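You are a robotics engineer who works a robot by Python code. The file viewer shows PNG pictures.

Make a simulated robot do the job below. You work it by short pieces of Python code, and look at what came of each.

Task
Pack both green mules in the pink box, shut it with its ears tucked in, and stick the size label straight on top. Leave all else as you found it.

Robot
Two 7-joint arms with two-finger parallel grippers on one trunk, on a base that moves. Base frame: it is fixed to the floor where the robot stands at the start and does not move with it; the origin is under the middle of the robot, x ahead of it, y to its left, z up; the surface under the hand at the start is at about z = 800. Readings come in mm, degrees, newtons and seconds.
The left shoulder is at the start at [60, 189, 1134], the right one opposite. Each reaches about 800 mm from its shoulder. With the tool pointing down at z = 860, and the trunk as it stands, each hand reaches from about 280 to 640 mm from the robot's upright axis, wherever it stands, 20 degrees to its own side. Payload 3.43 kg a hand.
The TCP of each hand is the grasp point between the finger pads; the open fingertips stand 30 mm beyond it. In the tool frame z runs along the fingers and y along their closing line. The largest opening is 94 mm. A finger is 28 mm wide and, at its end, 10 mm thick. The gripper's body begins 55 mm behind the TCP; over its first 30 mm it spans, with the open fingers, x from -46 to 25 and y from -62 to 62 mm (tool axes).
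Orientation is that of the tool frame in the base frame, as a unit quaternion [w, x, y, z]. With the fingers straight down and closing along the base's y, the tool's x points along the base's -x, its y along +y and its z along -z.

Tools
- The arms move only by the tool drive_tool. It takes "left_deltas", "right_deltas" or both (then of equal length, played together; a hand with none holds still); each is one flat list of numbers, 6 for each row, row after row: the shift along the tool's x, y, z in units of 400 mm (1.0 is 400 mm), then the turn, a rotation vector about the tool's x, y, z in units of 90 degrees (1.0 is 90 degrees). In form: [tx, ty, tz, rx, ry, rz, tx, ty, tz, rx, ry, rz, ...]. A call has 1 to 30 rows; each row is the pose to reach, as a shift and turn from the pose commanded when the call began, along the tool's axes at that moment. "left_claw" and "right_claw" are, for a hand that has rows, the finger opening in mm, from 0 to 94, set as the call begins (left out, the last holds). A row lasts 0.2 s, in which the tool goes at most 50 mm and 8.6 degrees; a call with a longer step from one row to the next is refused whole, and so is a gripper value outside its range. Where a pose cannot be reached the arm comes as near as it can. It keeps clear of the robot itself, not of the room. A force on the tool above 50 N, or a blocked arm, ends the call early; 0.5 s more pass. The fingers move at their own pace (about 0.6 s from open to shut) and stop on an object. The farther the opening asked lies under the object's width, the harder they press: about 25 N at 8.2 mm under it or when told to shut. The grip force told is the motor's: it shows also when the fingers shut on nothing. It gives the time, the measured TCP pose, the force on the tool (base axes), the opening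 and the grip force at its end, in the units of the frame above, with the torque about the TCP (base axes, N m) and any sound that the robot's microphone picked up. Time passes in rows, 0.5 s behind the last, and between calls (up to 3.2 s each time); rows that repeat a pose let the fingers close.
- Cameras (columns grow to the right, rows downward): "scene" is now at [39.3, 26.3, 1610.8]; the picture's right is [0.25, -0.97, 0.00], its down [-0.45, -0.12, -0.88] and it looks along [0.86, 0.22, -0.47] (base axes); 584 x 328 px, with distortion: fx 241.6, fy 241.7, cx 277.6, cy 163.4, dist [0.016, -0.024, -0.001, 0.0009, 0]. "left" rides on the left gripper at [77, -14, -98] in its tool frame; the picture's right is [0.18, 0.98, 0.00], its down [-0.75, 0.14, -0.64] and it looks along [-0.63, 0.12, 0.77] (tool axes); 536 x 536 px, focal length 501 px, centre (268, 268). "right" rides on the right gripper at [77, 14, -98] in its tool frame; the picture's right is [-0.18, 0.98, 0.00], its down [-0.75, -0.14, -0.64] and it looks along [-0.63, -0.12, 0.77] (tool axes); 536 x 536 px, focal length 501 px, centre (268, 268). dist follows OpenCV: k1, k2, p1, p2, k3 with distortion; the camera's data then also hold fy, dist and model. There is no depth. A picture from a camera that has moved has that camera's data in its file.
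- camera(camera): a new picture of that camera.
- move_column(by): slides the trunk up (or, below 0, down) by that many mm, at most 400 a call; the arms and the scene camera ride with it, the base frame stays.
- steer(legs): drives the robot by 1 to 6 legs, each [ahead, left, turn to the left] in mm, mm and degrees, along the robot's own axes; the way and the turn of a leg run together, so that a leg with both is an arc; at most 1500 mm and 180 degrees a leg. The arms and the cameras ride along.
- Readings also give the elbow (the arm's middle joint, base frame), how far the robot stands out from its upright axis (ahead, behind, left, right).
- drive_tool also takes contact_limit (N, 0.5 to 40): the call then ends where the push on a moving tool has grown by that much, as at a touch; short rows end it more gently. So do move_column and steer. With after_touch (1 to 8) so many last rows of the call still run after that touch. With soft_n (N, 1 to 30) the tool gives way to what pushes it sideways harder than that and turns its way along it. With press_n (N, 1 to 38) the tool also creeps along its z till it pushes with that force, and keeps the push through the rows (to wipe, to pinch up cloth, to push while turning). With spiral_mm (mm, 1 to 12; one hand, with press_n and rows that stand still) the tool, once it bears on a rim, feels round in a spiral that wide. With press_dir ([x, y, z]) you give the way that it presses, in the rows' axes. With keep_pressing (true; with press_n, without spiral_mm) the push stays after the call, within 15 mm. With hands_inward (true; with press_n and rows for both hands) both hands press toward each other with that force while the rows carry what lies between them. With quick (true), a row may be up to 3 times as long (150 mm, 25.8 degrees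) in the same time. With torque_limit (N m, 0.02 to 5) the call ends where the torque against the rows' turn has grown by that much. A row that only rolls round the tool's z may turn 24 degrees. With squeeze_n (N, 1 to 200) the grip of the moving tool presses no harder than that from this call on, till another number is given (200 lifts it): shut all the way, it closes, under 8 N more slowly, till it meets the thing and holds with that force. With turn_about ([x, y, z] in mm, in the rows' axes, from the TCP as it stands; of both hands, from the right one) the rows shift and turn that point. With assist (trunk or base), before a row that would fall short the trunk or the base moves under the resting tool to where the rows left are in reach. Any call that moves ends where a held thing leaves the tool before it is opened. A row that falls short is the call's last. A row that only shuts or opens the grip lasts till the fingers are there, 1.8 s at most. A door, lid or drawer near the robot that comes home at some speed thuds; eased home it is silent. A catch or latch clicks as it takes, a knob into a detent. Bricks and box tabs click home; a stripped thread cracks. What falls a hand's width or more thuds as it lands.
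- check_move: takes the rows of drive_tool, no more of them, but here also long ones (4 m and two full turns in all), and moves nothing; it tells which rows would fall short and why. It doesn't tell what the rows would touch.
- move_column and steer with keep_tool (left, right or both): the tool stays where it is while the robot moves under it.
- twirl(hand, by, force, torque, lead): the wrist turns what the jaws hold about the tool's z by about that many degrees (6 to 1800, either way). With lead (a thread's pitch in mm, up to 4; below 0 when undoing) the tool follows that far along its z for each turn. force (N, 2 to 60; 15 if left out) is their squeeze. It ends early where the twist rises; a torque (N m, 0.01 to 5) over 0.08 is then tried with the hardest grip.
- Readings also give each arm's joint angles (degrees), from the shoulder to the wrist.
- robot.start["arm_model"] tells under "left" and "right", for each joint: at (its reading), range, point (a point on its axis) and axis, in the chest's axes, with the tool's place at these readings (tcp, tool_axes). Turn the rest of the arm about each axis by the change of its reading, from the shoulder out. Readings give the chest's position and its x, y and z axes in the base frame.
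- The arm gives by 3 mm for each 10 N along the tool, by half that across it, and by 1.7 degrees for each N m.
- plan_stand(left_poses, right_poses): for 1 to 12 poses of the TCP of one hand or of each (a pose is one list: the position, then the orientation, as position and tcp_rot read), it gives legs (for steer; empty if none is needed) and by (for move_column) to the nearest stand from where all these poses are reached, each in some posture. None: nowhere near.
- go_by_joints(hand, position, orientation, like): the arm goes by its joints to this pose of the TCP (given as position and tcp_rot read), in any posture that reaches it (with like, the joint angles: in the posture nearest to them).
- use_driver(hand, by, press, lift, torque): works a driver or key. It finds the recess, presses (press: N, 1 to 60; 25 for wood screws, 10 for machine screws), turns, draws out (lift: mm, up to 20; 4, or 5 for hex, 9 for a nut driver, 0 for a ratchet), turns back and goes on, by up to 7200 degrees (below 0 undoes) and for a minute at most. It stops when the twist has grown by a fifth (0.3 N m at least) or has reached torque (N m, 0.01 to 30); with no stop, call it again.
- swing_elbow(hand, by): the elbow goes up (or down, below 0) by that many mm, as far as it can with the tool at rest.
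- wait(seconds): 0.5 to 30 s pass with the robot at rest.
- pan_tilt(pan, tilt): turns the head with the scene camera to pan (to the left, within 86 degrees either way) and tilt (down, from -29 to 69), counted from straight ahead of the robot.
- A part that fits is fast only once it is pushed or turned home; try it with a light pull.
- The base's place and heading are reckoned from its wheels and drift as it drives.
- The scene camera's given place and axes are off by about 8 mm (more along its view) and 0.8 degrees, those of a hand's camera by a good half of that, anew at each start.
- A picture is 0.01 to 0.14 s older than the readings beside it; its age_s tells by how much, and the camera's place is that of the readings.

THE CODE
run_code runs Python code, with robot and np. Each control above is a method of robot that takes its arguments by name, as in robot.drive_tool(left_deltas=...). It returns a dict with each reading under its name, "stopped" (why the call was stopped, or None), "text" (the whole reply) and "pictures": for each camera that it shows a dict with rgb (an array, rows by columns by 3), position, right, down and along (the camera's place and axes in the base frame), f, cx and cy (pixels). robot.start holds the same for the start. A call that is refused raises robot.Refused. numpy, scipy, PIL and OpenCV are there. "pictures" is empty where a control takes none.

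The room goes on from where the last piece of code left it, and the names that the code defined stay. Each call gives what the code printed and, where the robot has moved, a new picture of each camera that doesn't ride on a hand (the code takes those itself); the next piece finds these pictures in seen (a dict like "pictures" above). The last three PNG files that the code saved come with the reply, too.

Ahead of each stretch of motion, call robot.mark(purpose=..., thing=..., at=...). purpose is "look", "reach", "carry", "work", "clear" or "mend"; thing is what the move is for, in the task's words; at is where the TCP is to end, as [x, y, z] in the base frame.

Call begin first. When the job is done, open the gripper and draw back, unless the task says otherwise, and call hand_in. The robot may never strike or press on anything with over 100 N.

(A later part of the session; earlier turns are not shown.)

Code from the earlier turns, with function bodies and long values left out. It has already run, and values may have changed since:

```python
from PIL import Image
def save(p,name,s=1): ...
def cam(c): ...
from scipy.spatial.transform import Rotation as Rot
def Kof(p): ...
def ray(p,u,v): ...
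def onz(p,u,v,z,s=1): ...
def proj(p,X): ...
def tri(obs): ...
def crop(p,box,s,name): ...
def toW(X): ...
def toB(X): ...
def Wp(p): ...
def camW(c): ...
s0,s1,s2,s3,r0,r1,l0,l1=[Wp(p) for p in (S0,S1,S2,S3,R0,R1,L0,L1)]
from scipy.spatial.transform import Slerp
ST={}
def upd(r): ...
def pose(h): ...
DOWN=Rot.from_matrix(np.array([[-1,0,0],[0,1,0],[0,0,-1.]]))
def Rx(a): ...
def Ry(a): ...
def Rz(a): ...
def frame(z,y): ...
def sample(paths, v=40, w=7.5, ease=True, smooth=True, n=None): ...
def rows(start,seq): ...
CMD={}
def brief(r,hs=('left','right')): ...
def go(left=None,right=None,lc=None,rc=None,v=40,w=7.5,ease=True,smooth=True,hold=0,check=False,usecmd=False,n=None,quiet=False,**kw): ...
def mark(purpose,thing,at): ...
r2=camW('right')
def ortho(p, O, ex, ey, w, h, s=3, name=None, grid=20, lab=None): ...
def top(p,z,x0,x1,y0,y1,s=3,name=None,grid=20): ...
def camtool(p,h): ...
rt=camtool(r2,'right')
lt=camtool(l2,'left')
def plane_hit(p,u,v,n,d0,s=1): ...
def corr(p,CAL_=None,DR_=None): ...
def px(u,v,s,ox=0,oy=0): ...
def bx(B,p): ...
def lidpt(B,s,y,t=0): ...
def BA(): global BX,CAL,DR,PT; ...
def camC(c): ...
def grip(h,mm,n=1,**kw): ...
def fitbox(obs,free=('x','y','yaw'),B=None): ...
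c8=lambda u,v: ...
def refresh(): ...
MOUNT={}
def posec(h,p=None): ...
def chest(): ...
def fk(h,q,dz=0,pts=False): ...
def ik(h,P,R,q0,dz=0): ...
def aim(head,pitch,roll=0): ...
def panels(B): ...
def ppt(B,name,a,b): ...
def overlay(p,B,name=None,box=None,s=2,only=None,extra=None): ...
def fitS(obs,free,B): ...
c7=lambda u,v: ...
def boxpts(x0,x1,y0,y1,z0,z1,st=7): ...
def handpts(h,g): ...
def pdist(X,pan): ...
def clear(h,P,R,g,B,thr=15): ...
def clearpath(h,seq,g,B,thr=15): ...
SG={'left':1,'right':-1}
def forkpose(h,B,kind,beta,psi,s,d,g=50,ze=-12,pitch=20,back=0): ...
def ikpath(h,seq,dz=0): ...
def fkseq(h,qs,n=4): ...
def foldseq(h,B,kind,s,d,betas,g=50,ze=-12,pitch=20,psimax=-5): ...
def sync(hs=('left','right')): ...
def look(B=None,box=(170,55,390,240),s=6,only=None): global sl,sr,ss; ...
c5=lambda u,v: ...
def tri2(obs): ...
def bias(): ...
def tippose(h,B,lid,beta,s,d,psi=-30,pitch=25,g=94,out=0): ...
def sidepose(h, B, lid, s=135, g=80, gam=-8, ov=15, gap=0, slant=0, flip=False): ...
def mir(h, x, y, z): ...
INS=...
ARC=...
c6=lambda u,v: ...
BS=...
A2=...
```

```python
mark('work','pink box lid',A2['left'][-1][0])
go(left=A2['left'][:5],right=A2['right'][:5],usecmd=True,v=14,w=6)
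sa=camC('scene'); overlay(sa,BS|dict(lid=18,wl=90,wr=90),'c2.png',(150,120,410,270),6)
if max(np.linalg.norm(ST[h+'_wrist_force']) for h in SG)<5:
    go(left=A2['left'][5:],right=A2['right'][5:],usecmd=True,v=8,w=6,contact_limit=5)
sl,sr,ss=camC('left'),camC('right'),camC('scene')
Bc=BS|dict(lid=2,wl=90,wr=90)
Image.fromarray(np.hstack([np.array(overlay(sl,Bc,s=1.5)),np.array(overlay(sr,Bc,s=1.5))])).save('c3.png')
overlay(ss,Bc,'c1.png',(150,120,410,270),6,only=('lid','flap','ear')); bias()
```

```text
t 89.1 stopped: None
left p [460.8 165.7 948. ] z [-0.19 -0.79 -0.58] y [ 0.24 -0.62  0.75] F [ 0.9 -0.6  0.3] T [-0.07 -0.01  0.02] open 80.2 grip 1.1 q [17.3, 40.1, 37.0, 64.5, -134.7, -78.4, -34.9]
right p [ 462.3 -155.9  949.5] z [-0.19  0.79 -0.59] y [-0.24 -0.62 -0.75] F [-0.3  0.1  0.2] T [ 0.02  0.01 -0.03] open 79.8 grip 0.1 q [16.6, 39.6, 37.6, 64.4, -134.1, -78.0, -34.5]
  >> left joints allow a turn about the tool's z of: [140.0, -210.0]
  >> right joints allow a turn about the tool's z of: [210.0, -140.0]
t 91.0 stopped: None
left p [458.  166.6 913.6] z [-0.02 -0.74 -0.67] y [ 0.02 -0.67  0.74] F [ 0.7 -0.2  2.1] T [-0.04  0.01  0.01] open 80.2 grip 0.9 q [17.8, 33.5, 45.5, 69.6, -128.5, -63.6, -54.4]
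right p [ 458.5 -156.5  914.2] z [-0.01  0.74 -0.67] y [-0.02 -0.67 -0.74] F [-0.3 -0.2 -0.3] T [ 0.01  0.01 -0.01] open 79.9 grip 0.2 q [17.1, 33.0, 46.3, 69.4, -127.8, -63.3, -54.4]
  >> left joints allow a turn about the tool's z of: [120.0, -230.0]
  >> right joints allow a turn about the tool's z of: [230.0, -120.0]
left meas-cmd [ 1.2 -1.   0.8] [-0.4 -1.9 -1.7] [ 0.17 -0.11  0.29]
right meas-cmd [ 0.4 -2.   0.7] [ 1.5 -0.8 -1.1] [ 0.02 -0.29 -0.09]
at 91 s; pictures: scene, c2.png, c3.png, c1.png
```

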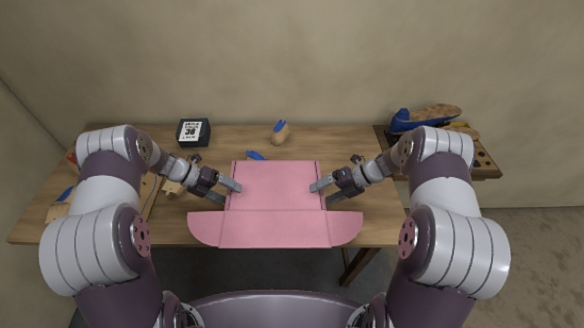

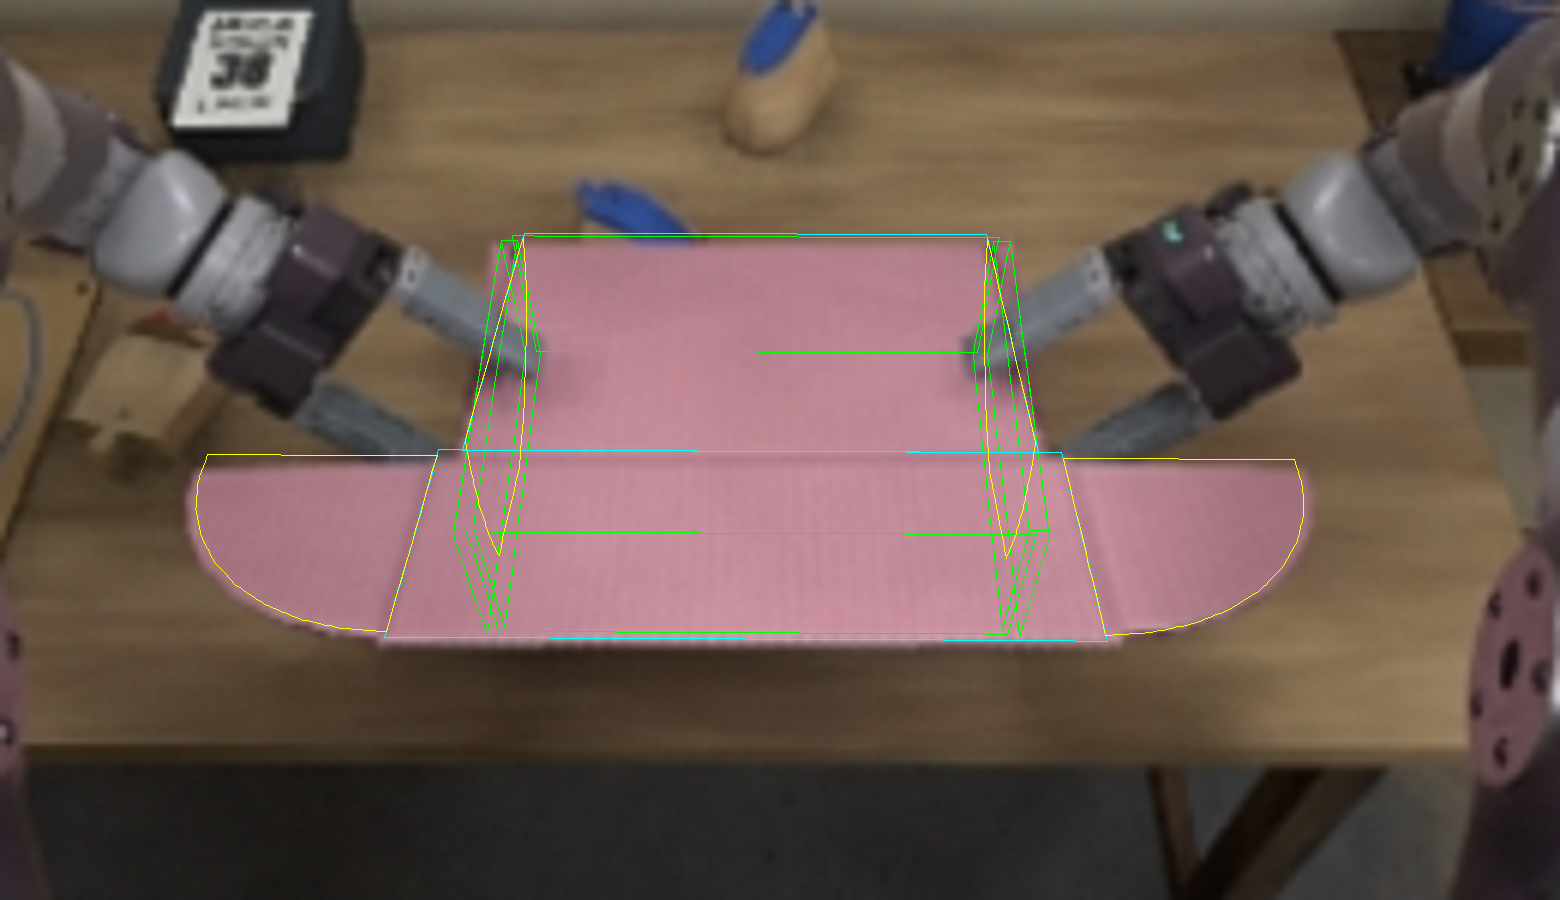

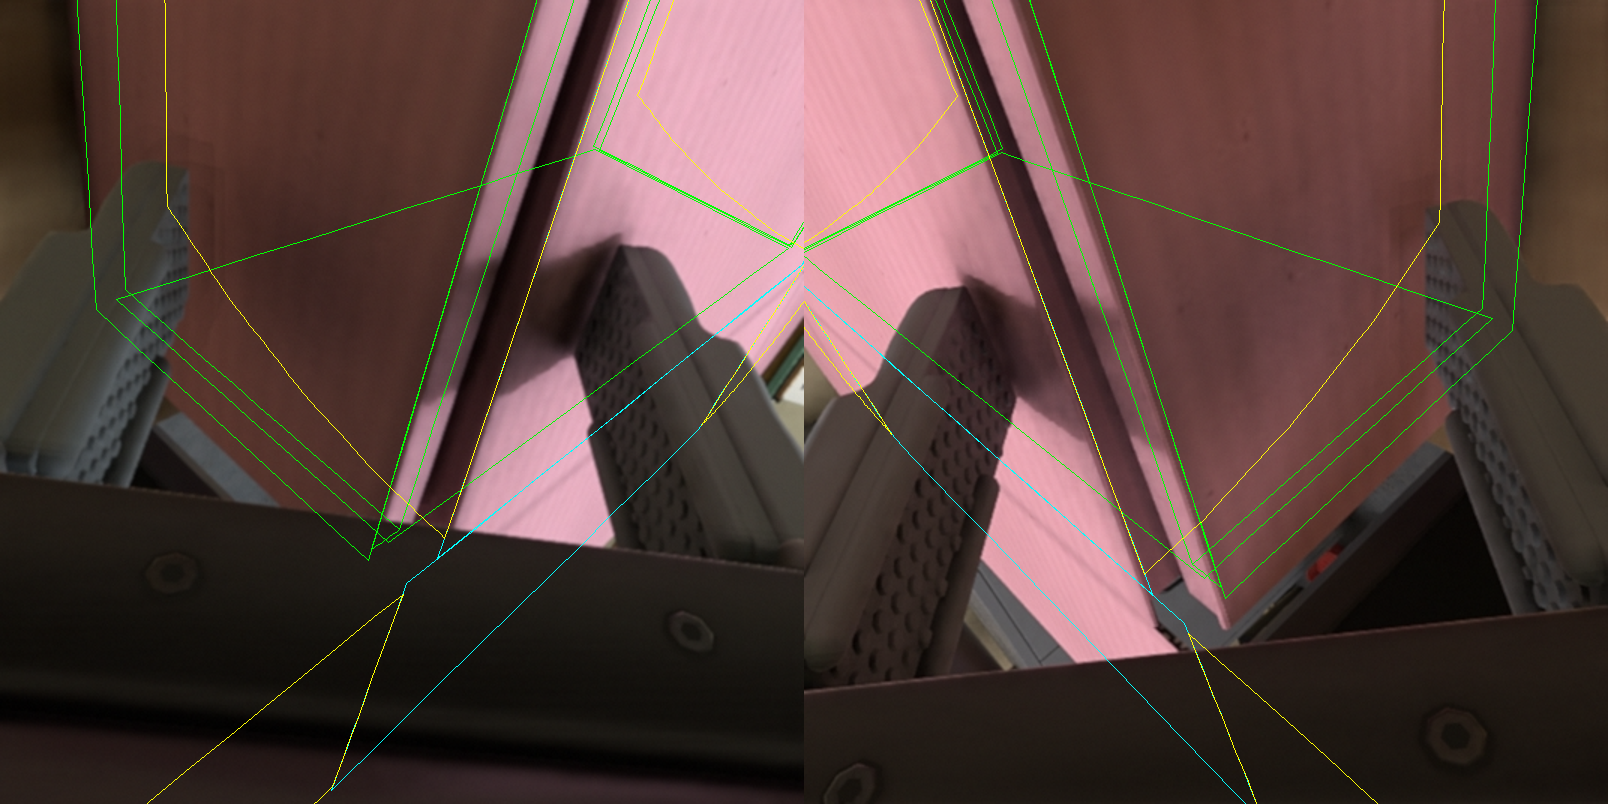

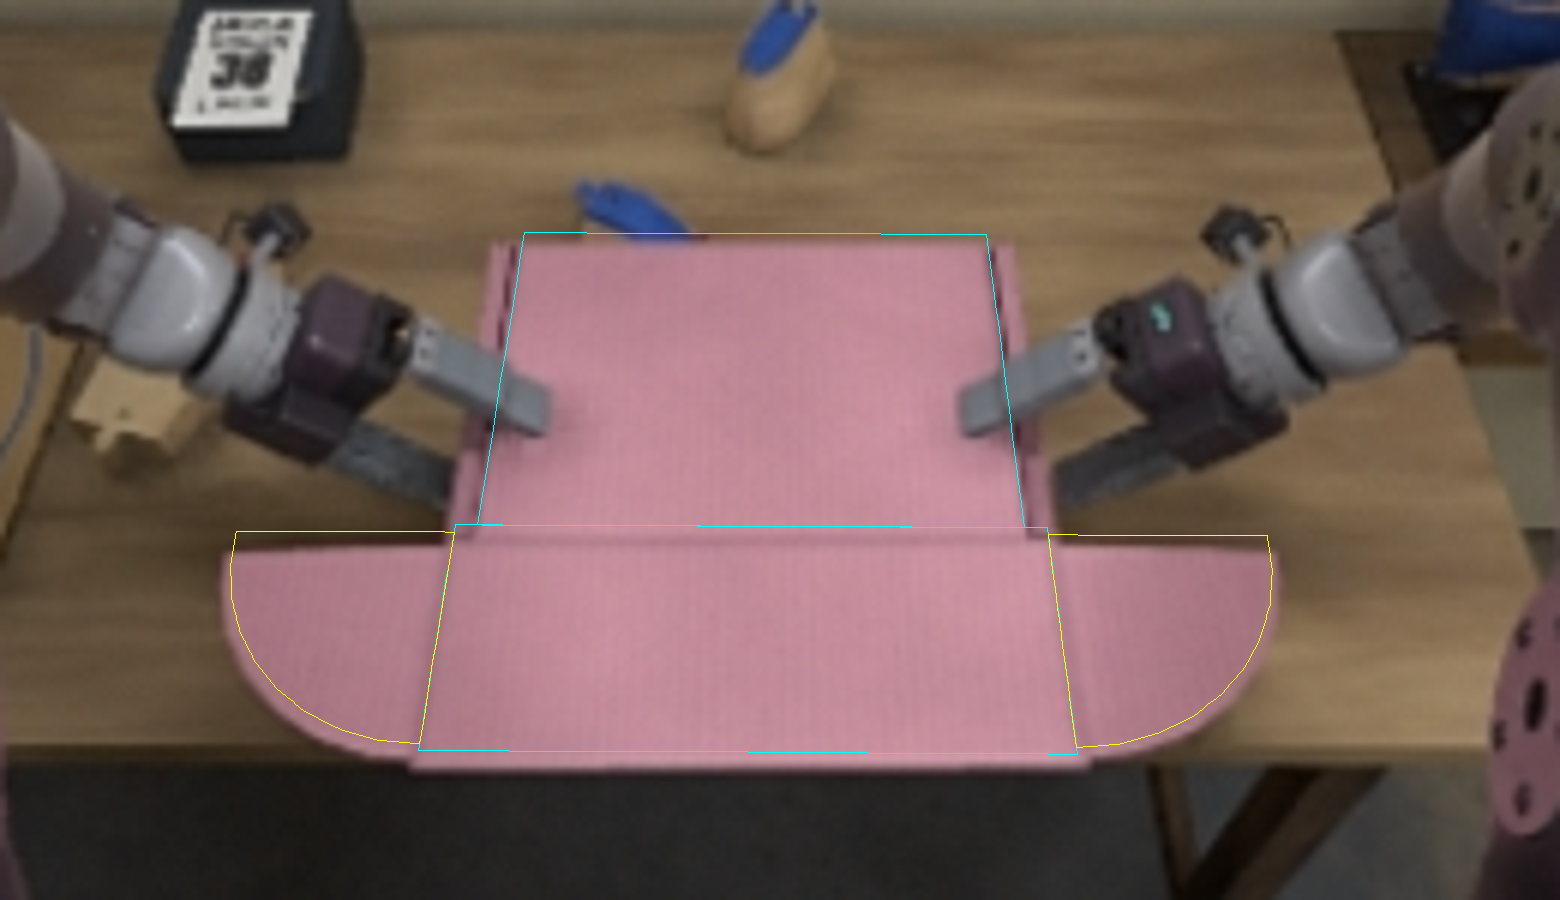

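```python
c6=lambda u,v:px(u,v,6,150,120)
BS.update(wl=89.,wr=89.,flap=0.,lid=3.)
BS=fitS([(('outl',195,113),ss,c6(497,244)),(('outr',195,113),ss,c6(1010,244)),(('flap',114,147.2),ss,c6(411,768)),(('flap',114,-147.2),ss,c6(1089,768)),(('lid',198.5,136),ss,c6(473,539)),(('lid',198.5,-136),ss,c6(1031,540)),(('outr',0,114.6),sr,px(1226-804,626,1.5)),(('lid',198.5,-136),sr,px(1157-804,627,1.5))],('x','y','yaw','lid','flap','hx'),BS)
def earpose(h,B,e,a,b,tau=50,pit=20,g=94,out=0):
    sg=SG[h]; n=h[0]; bb=B|{'e'+n:e}; o,e1,e2,_=panels(bb)['ear'+n]
    nout=np.cross(e1,e2); 
    if nout@np.array([0,sg*np.sin(np.radians(e)),np.cos(np.radians(e))])<0: nout=-nout
    R=Rz(B['yaw'])*Rx(-sg*tau)*DOWN*Ry(-pit)
    if R.as_matrix()[0,2]*pit<0: R=Rz(B['yaw'])*Rx(-sg*tau)*DOWN*Ry(pit)
    cs=np.array([[14*i,sg*(g/2+t),30] for i in(-1,1) for t in(0,9)]); V=R.apply(cs)
    k=np.argmin(V@nout)
    ref=R.apply([14,sg*g/2,30]); P=o+a*e1+b*e2-ref
    P+=nout*((3.5+out)-((P+V[k]-o)@nout))
    return P,R
def handcam(h,P,R):
    c=corr(rt if h=='right' else lt) ; m=MOUNT[h]; raw=dict(position=m[0],right=m[1][:,0],down=m[1][:,1],along=m[1][:,2],f=501.,cx=268.,cy=268.,cam=h); c=corr(raw)
    return dict(c,position=R.apply(c['position'])+P,right=R.apply(c['right']),down=R.apply(c['down']),along=R.apply(c['along']))
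ims=[]
for tau,pit,b,a in [(50,0,68,50),(50,20,68,58),(50,35,68,60)]:
    row=[]
    for h,bg in (('left',l1),('right',r2)):
        Bt=BS|dict(lid=6,flap=3,el=90,er=90); P,R=earpose(h,Bt,90,a,b,tau,pit)
        p=handcam(h,P,R); p['rgb']=bg['rgb']//2
        row.append(np.array(overlay(p,Bt,s=.9,only=('ear'+h[0],'out'+h[0],'flap'))))
        q,e=ik(h,P,R,[18,30,40,80,-110,-60,120]); print(h,tau,pit,P.round(0),R.as_matrix()[:,2].round(2),q,e,clear(h,P,R,94,Bt,20))
    ims.append(np.vstack(row))
Image.fromarray(np.hstack(ims)).save('o1.png')
```

```text
{'x': 386.0, 'y': 6.8, 'yaw': -0.2, 'lid': 2.6, 'flap': -1.3, 'hx': 196.1} res [ 0.3  1.2  0.2  1.5 -0.1 -0.4 -0.8  0.2  0.2  0.5 -0.6  0.8  1.  -0.7 -0.2 -0.1]
left 50 0 [346. 150. 927.] [-0.   -0.77 -0.64] [  22.   19.   49.   98. -122.  -56.  105.] 0.0 {'f+/earl': 2.0, 'f-/flap': 2.4}
right 50 0 [ 345. -136.  927.] [ 0.    0.77 -0.64] [  20.   18.   50.   99. -119.  -55.  105.] 0.0 {'f+/flap': 2.4, 'f-/earr': 2.0}
left 50 20 [327. 153. 930.] [ 0.34 -0.72 -0.6 ] [ 29.   4.  65. 107. -97. -53.  79.] 0.0 {'f+/earl': 2.0, 'f-/flap': 2.4}
right 50 20 [ 326. -139.  930.] [ 0.34  0.72 -0.6 ] [ 27.   3.  66. 108. -94. -53.  78.] 0.0 {'f+/flap': 2.4, 'f-/earr': 2.0}
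left 50 35 [316. 153. 930.] [ 0.57 -0.63 -0.53] [ 33.  -3.  76. 111. -78. -59.  59.] 0.0 {'f+/earl': 2.0, 'f-/flap': 2.4}
right 50 35 [ 315. -138.  930.] [ 0.58  0.63 -0.53] [ 30.  -4.  77. 113. -74. -60.  58.] 0.0 {'f+/flap': 2.4, 'f-/earr': 2.0}
at 91 s; pictures: o1.png
```

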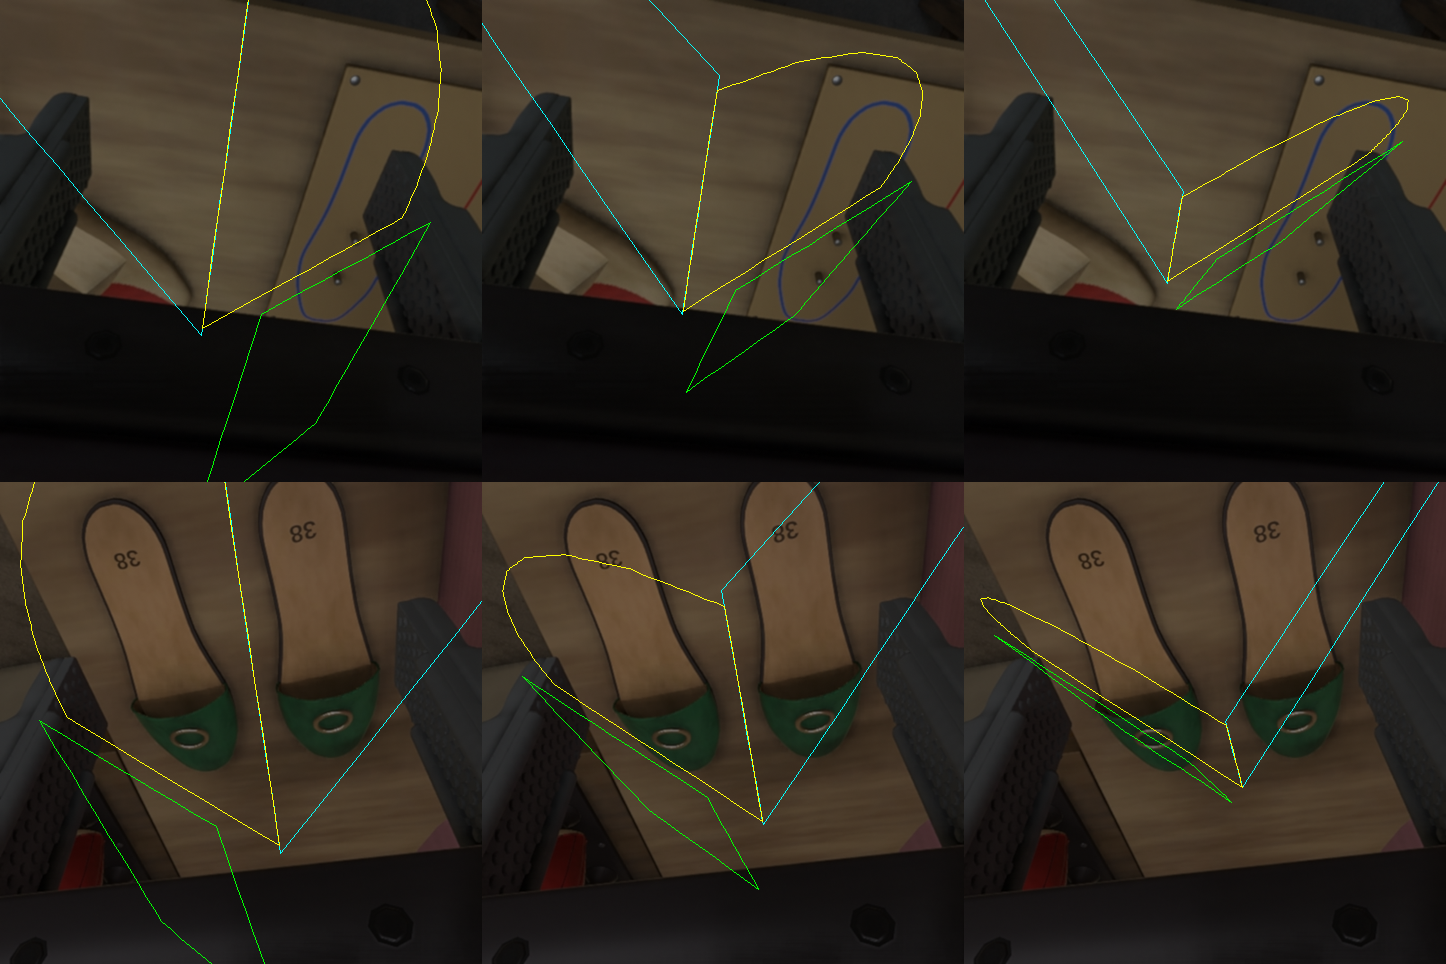

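```python
PIT=31; TAU=50
def flippath(h,B):
    sg=SG[h]; P0,R0_=CMD[h]; P1,R1_=earpose(h,B,0,40,76,TAU,PIT,out=18)
    sl_=Slerp([0,1],Rot.concatenate([R0_,R1_*Rz(180)]))
    Rt=lambda t: sl_(t)*Rz(-sg*180*t)
    return [(P0+[0,sg*18,22],R0_),(P0+[-8,sg*52,72],Rt(.12)),(P0+[-35,sg*75,108],Rt(.4)),(P1+[35,sg*12,28],Rt(.7)),(P1,R1_)]
FP=flippath('left',BS)
S=go(left=FP,usecmd=True,check=True,w=8.3)
print(clearpath('left',S['left'][2:],94,BS,20)); print([ (q.tolist(),e) for q,e in ikpath('left',S['left'])[::5]])
Bt=BS|dict(flap=0)
EF=[earpose('left',Bt,e,40,b,TAU,PIT) for e,b in [(0,76),(15,76),(30,75),(45,73),(60,70),(72,67),(82,65)]]
for (P,R),e in zip(EF,(0,15,30,45,60,72,82)): print(P.round(1),clear('left',P,R,94,Bt|dict(el=e),20))
S=go(left=FP+EF,usecmd=True,check=True,w=8.3)
```

```text
25 rows; every row is in reach
{}
[([19.0, 33.0, 44.0, 69.0, -131.0, -66.0, -53.0], 0.0), ([28.0, 23.0, 40.0, 78.0, -131.0, -70.0, -19.0], 0.0), ([33.0, 16.0, 39.0, 89.0, -127.0, -67.0, 13.0], 0.0), ([37.0, 8.0, 39.0, 103.0, -121.0, -64.0, 43.0], 0.0), ([41.0, 4.0, 39.0, 114.0, -112.0, -62.0, 69.0], 0.0)]
[341.7 225.2 995.1] {'f+/earl': 2.0}
[340.7 224.9 973.4] {'f+/earl': 2.0}
[339.7 217.4 952.9] {'f+/earl': 2.0}
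[338.9 203.9 936.1] {'f+/earl': 2.0}
[338.4 187.2 925.9] {'f+/earl': 2.0, 'f-/flap': 11.6}
[338.2 173.3 922.1] {'f+/earl': 2.0, 'f-/flap': 7.8}
[338.1 161.7 920.9] {'f+/earl': 2.0, 'f-/flap': 6.6}
28 rows; every row is in reach
at 91 s; pictures: scene
```

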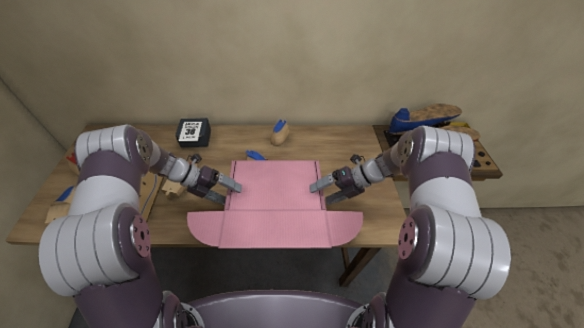

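```python
mark('reach','left ear of the pink box',EF[0][0])
go(left=FP,usecmd=True,w=8.3,lc=94)
sl=camC('left'); overlay(sl,BS,'c3.png',s=1.5,only=('earl','outl','flap')); bias()
mark('work','left ear of the pink box',EF[-1][0])
go(left=EF[:5],usecmd=True,v=14)
sl,ss=camC('left'),camC('scene')
overlay(sl,BS|dict(el=60),'left.png',only=('earl','outl','flap')); overlay(ss,BS|dict(el=60),'c1.png',(150,130,410,280),6,only=('lid','flap','ear')); bias()
```

```text
t 96.5 stopped: None
left p [ 342.3  225.  1013. ] z [ 0.52 -0.65 -0.55] y [ 0.    0.65 -0.76] F [-0.3  0.5 -0.1] T [-0.02 -0.01 -0.02] open 94.2 grip 0.1 q [43.7, 6.1, 38.1, 124.0, -102.6, -58.4, 79.9]
  >> left joints allow a turn about the tool's z of: [260.0, -100.0]
left meas-cmd [ 1.7 -1.7 -0.6] [-0.9 -0.2 -0.9] [ 0.24 -0.19  0.29]
right meas-cmd [ 0.6 -2.   0.8] [ 1.7 -0.7 -1.1] [-0.04 -0.26 -0.13]
t 98.6 stopped: None
left p [338.5 185.1 926.1] z [ 0.52 -0.65 -0.55] y [ 0.01  0.65 -0.76] F [-0.3  1.4  0.6] T [0.09 0.02 0.  ] open 94.2 grip 0.4 q [37.0, 16.8, 52.7, 116.4, -84.5, -56.8, 58.9]
  >> left joints allow a turn about the tool's z of: [250.0, -120.0]
left meas-cmd [ 1.6 -1.   0.7] [ 0.1 -2.2  0.2] [ 0.4  -0.22  0.28]
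right meas-cmd [ 0.7 -1.9  0.6] [ 1.8 -0.5 -1.2] [-0.11 -0.28 -0.13]
at 99 s; pictures: scene, c3.png, left.png, c1.png
```

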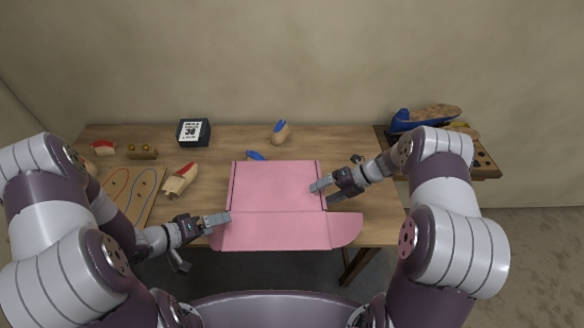

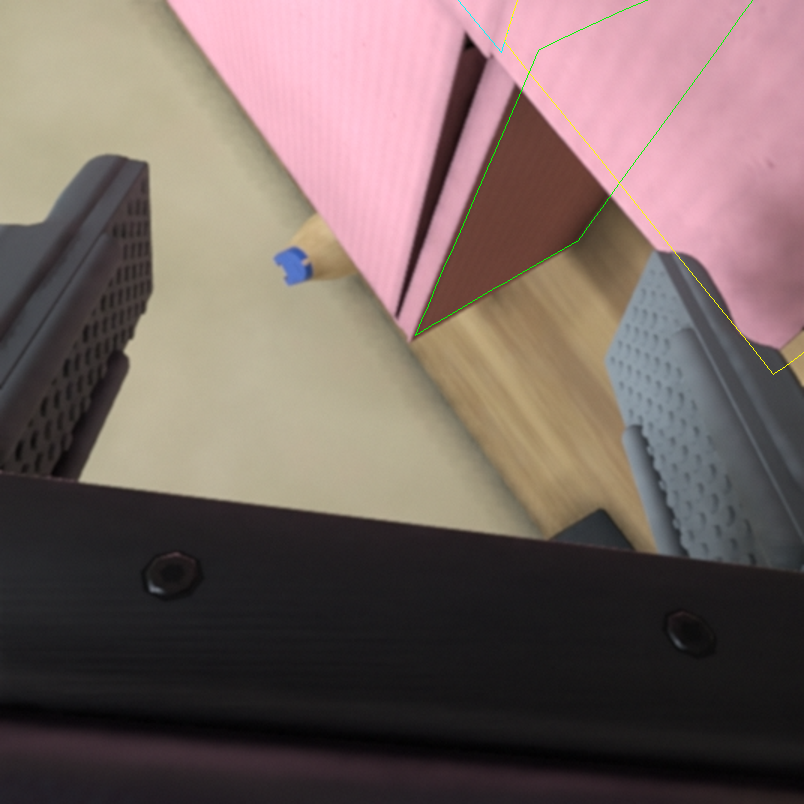

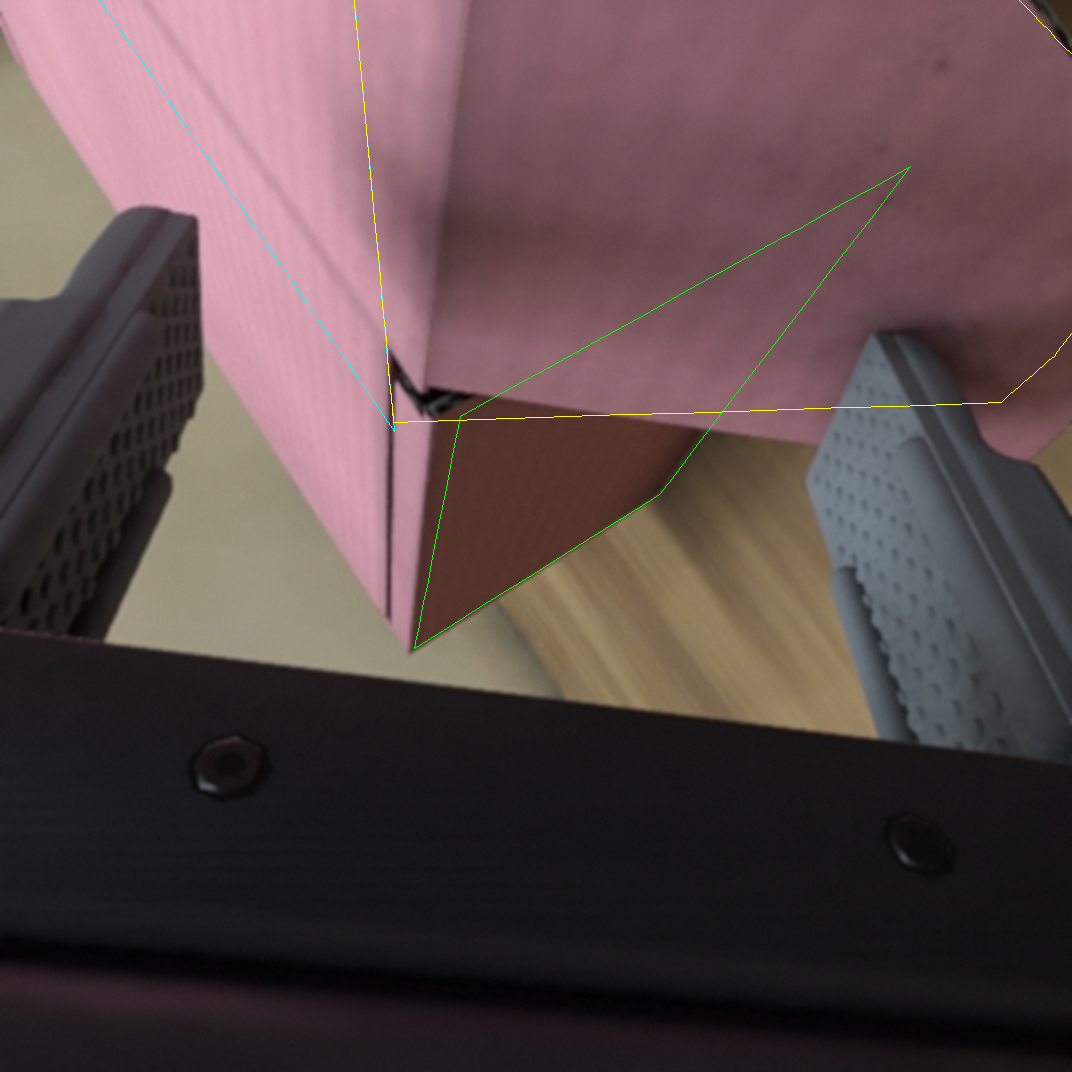

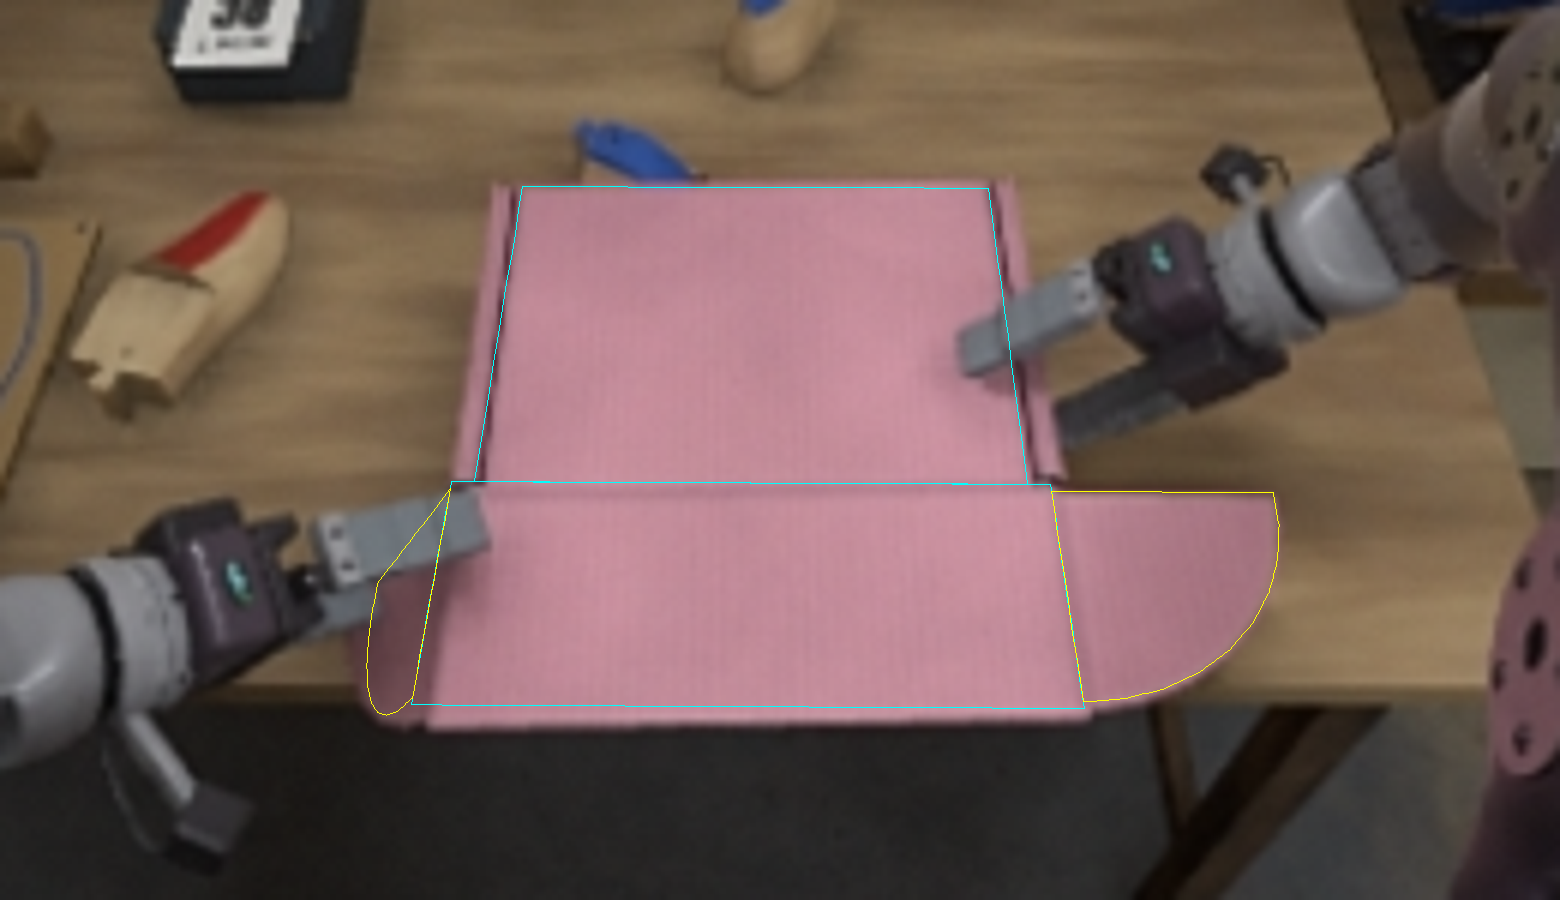

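```python
NS={'lid':-1,'flap':-1,'earl':-1,'earr':1,'wingl':-1,'wingr':1,'outl':-1,'outr':1,'front':-1,'back':1,'topl':1,'topr':-1,'inl':1,'inr':-1}
def ppt(B,name,a,b,off=0):
    o,e1,e2,_=panels(B)[name]; return o+a*e1+b*e2+off*NS[name]*np.cross(e1,e2)
Bt=BS|dict(el=90,er=90)
for n in ('lid','flap','earl','earr','outl','outr','front'): print(n,(ppt(Bt,n,0,0,1)-ppt(Bt,n,0,0)).round(1),end='; ')
crop(sl,(170,150,270,250),10,'c2.png')
c6=lambda u,v:px(u,v,6,150,130)
obs=[(('outl',195,114.6,1.5),sl,px(410,654,2)),(('outl',195,0,1.5),sl,px(661,497,2)),(('lid',198.5,136,1.5),sl,px(390,355,2)),(('flap',0,147.2,1.5),sl,px(422,398,2)),(('earl',7,108,1.5),sl,px(1035,462,2)),
(('flap',114,147.2,1.5),ss,c6(428,729)),(('flap',114,-147.2,1.5),ss,c6(1091,720)),(('outl',195,114.6,1.5),ss,c6(492,182)),(('outr',195,114.6,1.5),ss,c6(1013,180)),(('outr',0,114.6,1.5),ss,c6(1065,476)),(('earr',7,108,1.5),ss,c6(1274,490))]
Bt=fitS(obs,('x','y','yaw','lid','flap','el','LL','er'),BS|dict(el=55,lid=0,flap=6))
overlay(sl,Bt,'left.png',only=('earl','outl','flap','lid'))
```

```text
lid [ 0. -0.  1.]; flap [ 0.1 -0.   1. ]; earl [0. 1. 0.]; earr [-0. -1.  0.]; outl [0. 1. 0.]; outr [-0. -1.  0.]; front [-1.  0.  0.]; {'x': 389.5, 'y': 4.3, 'yaw': 0.4, 'lid': 0.0, 'flap': 0.4, 'el': 51.3, 'LL': 201.3, 'er': -4.6} res [ 1.2  0.1 -0.7  0.7 -0.8  0.   0.7 -0.5 -0.1  0.  -0.4 -1.3 -0.8 -0.3  1.   0.8  0.2  0.8 -1.   0.9  0.7  0.3]
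at 99 s; pictures: c2.png, left.png
```

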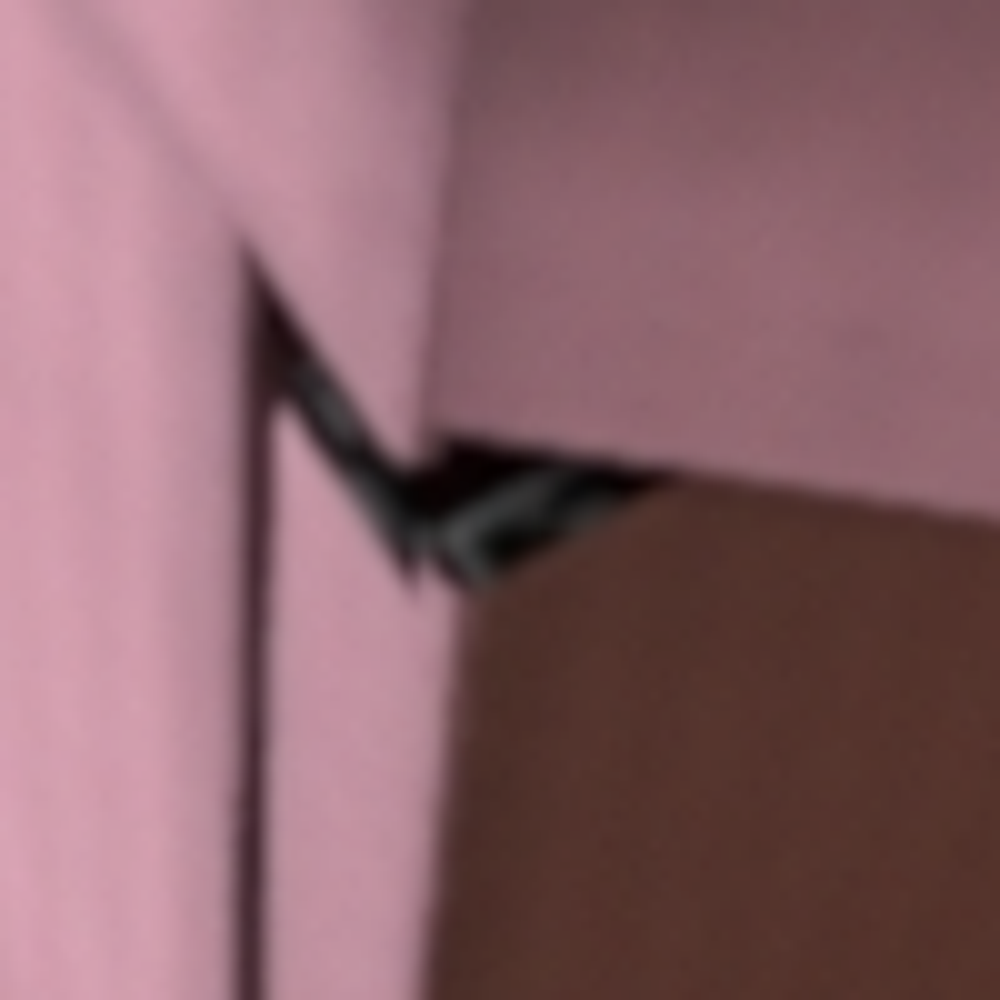

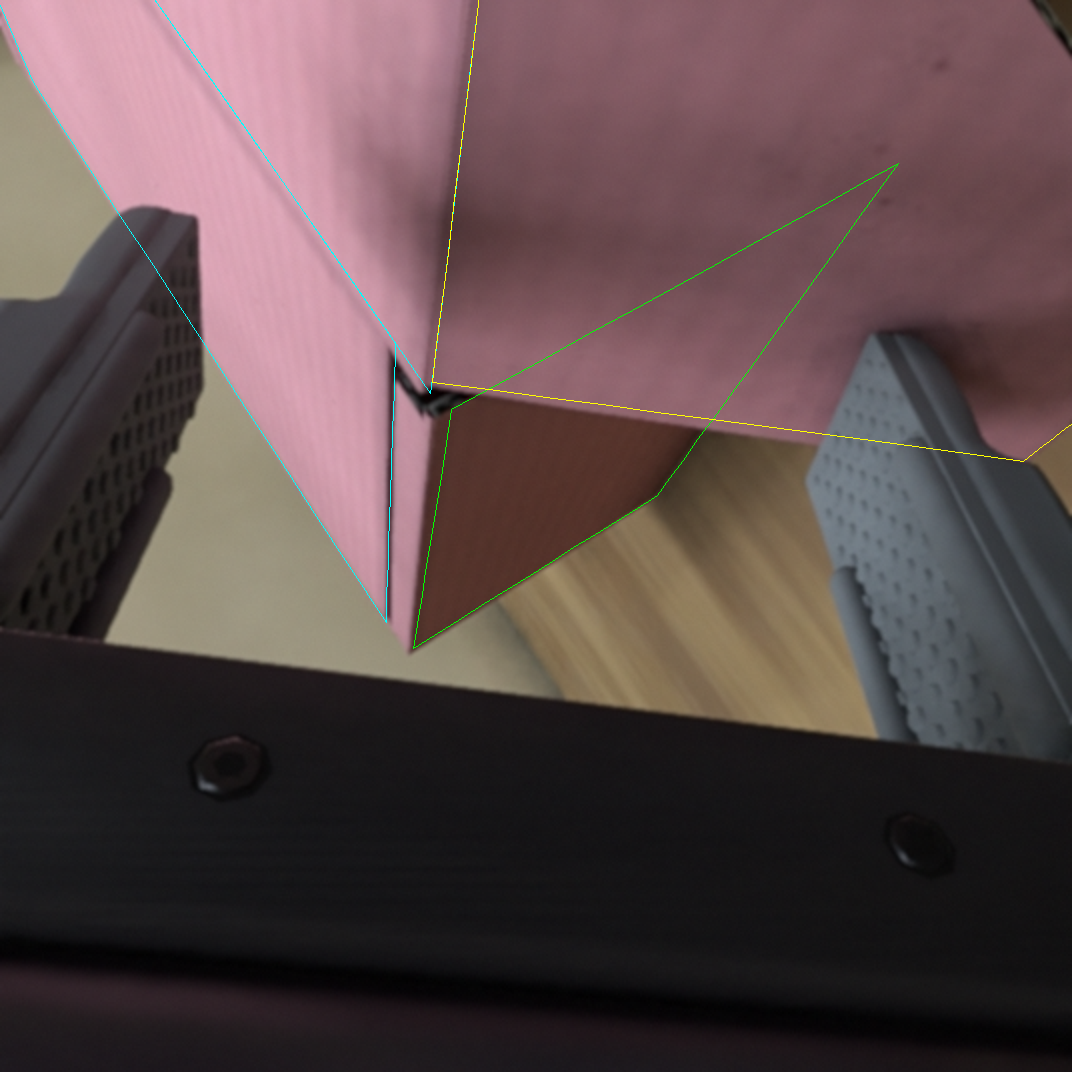

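```python
BS=Bt|dict(er=0.)
CMD['right']=(CMD['right'][0]+[0.6,-1.2,0],CMD['right'][1]); CMD['left']=(CMD['left'][0]+[0.7,-1.3,0],CMD['left'][1])
FP=flippath('right',BS)
EF=[earpose('right',BS,e,40,b,TAU,PIT) for e,b in [(0,76),(15,76),(30,75),(42,73),(52,71)]]
S=go(right=FP+EF,usecmd=True,check=True,w=8.3)
S=sample({'right':[CMD['right']]+FP},w=8.3); c=clearpath('right',S['right'][2:],94,BS,20); print(c)
if all(v[0]>5 for v in c.values()):
    mark('reach','right ear of the pink box',EF[0][0])
    go(right=FP,usecmd=True,w=8.3,rc=94,quiet=True)
    sra=camC('right')
    mark('work','right ear of the pink box',EF[-1][0])
    go(right=EF,usecmd=True,v=14)
    look(BS|dict(er=52),(150,130,410,280),6,only=('ear','out','flap','lid')); bias()
```

```text
27 rows; every row is in reach
{'f-/earr': (20.0, 22)}
t 106.3 stopped: None
right p [ 342.5 -186.3  917.9] z [ 0.51  0.66 -0.55] y [-0.01  0.64  0.76] F [ 0.5 -1.3  0.6] T [-0.07  0.   -0.02] open 93.8 grip 0.1 q [36.9, 19.8, 51.7, 114.0, -85.5, -56.8, 59.6]
  >> right joints allow a turn about the tool's z of: [120.0, -250.0]
left meas-cmd [-0.5  0.5 -0.1] [-1.3 -0.2 -1.1] [ 0.34 -0.22  0.39]
right meas-cmd [ 1.  -0.7 -0.7] [ 0.  -1.6 -2. ] [-0.16 -0.12  0.04]
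at 106 s; pictures: scene, left.png, right.png, c1.png
```

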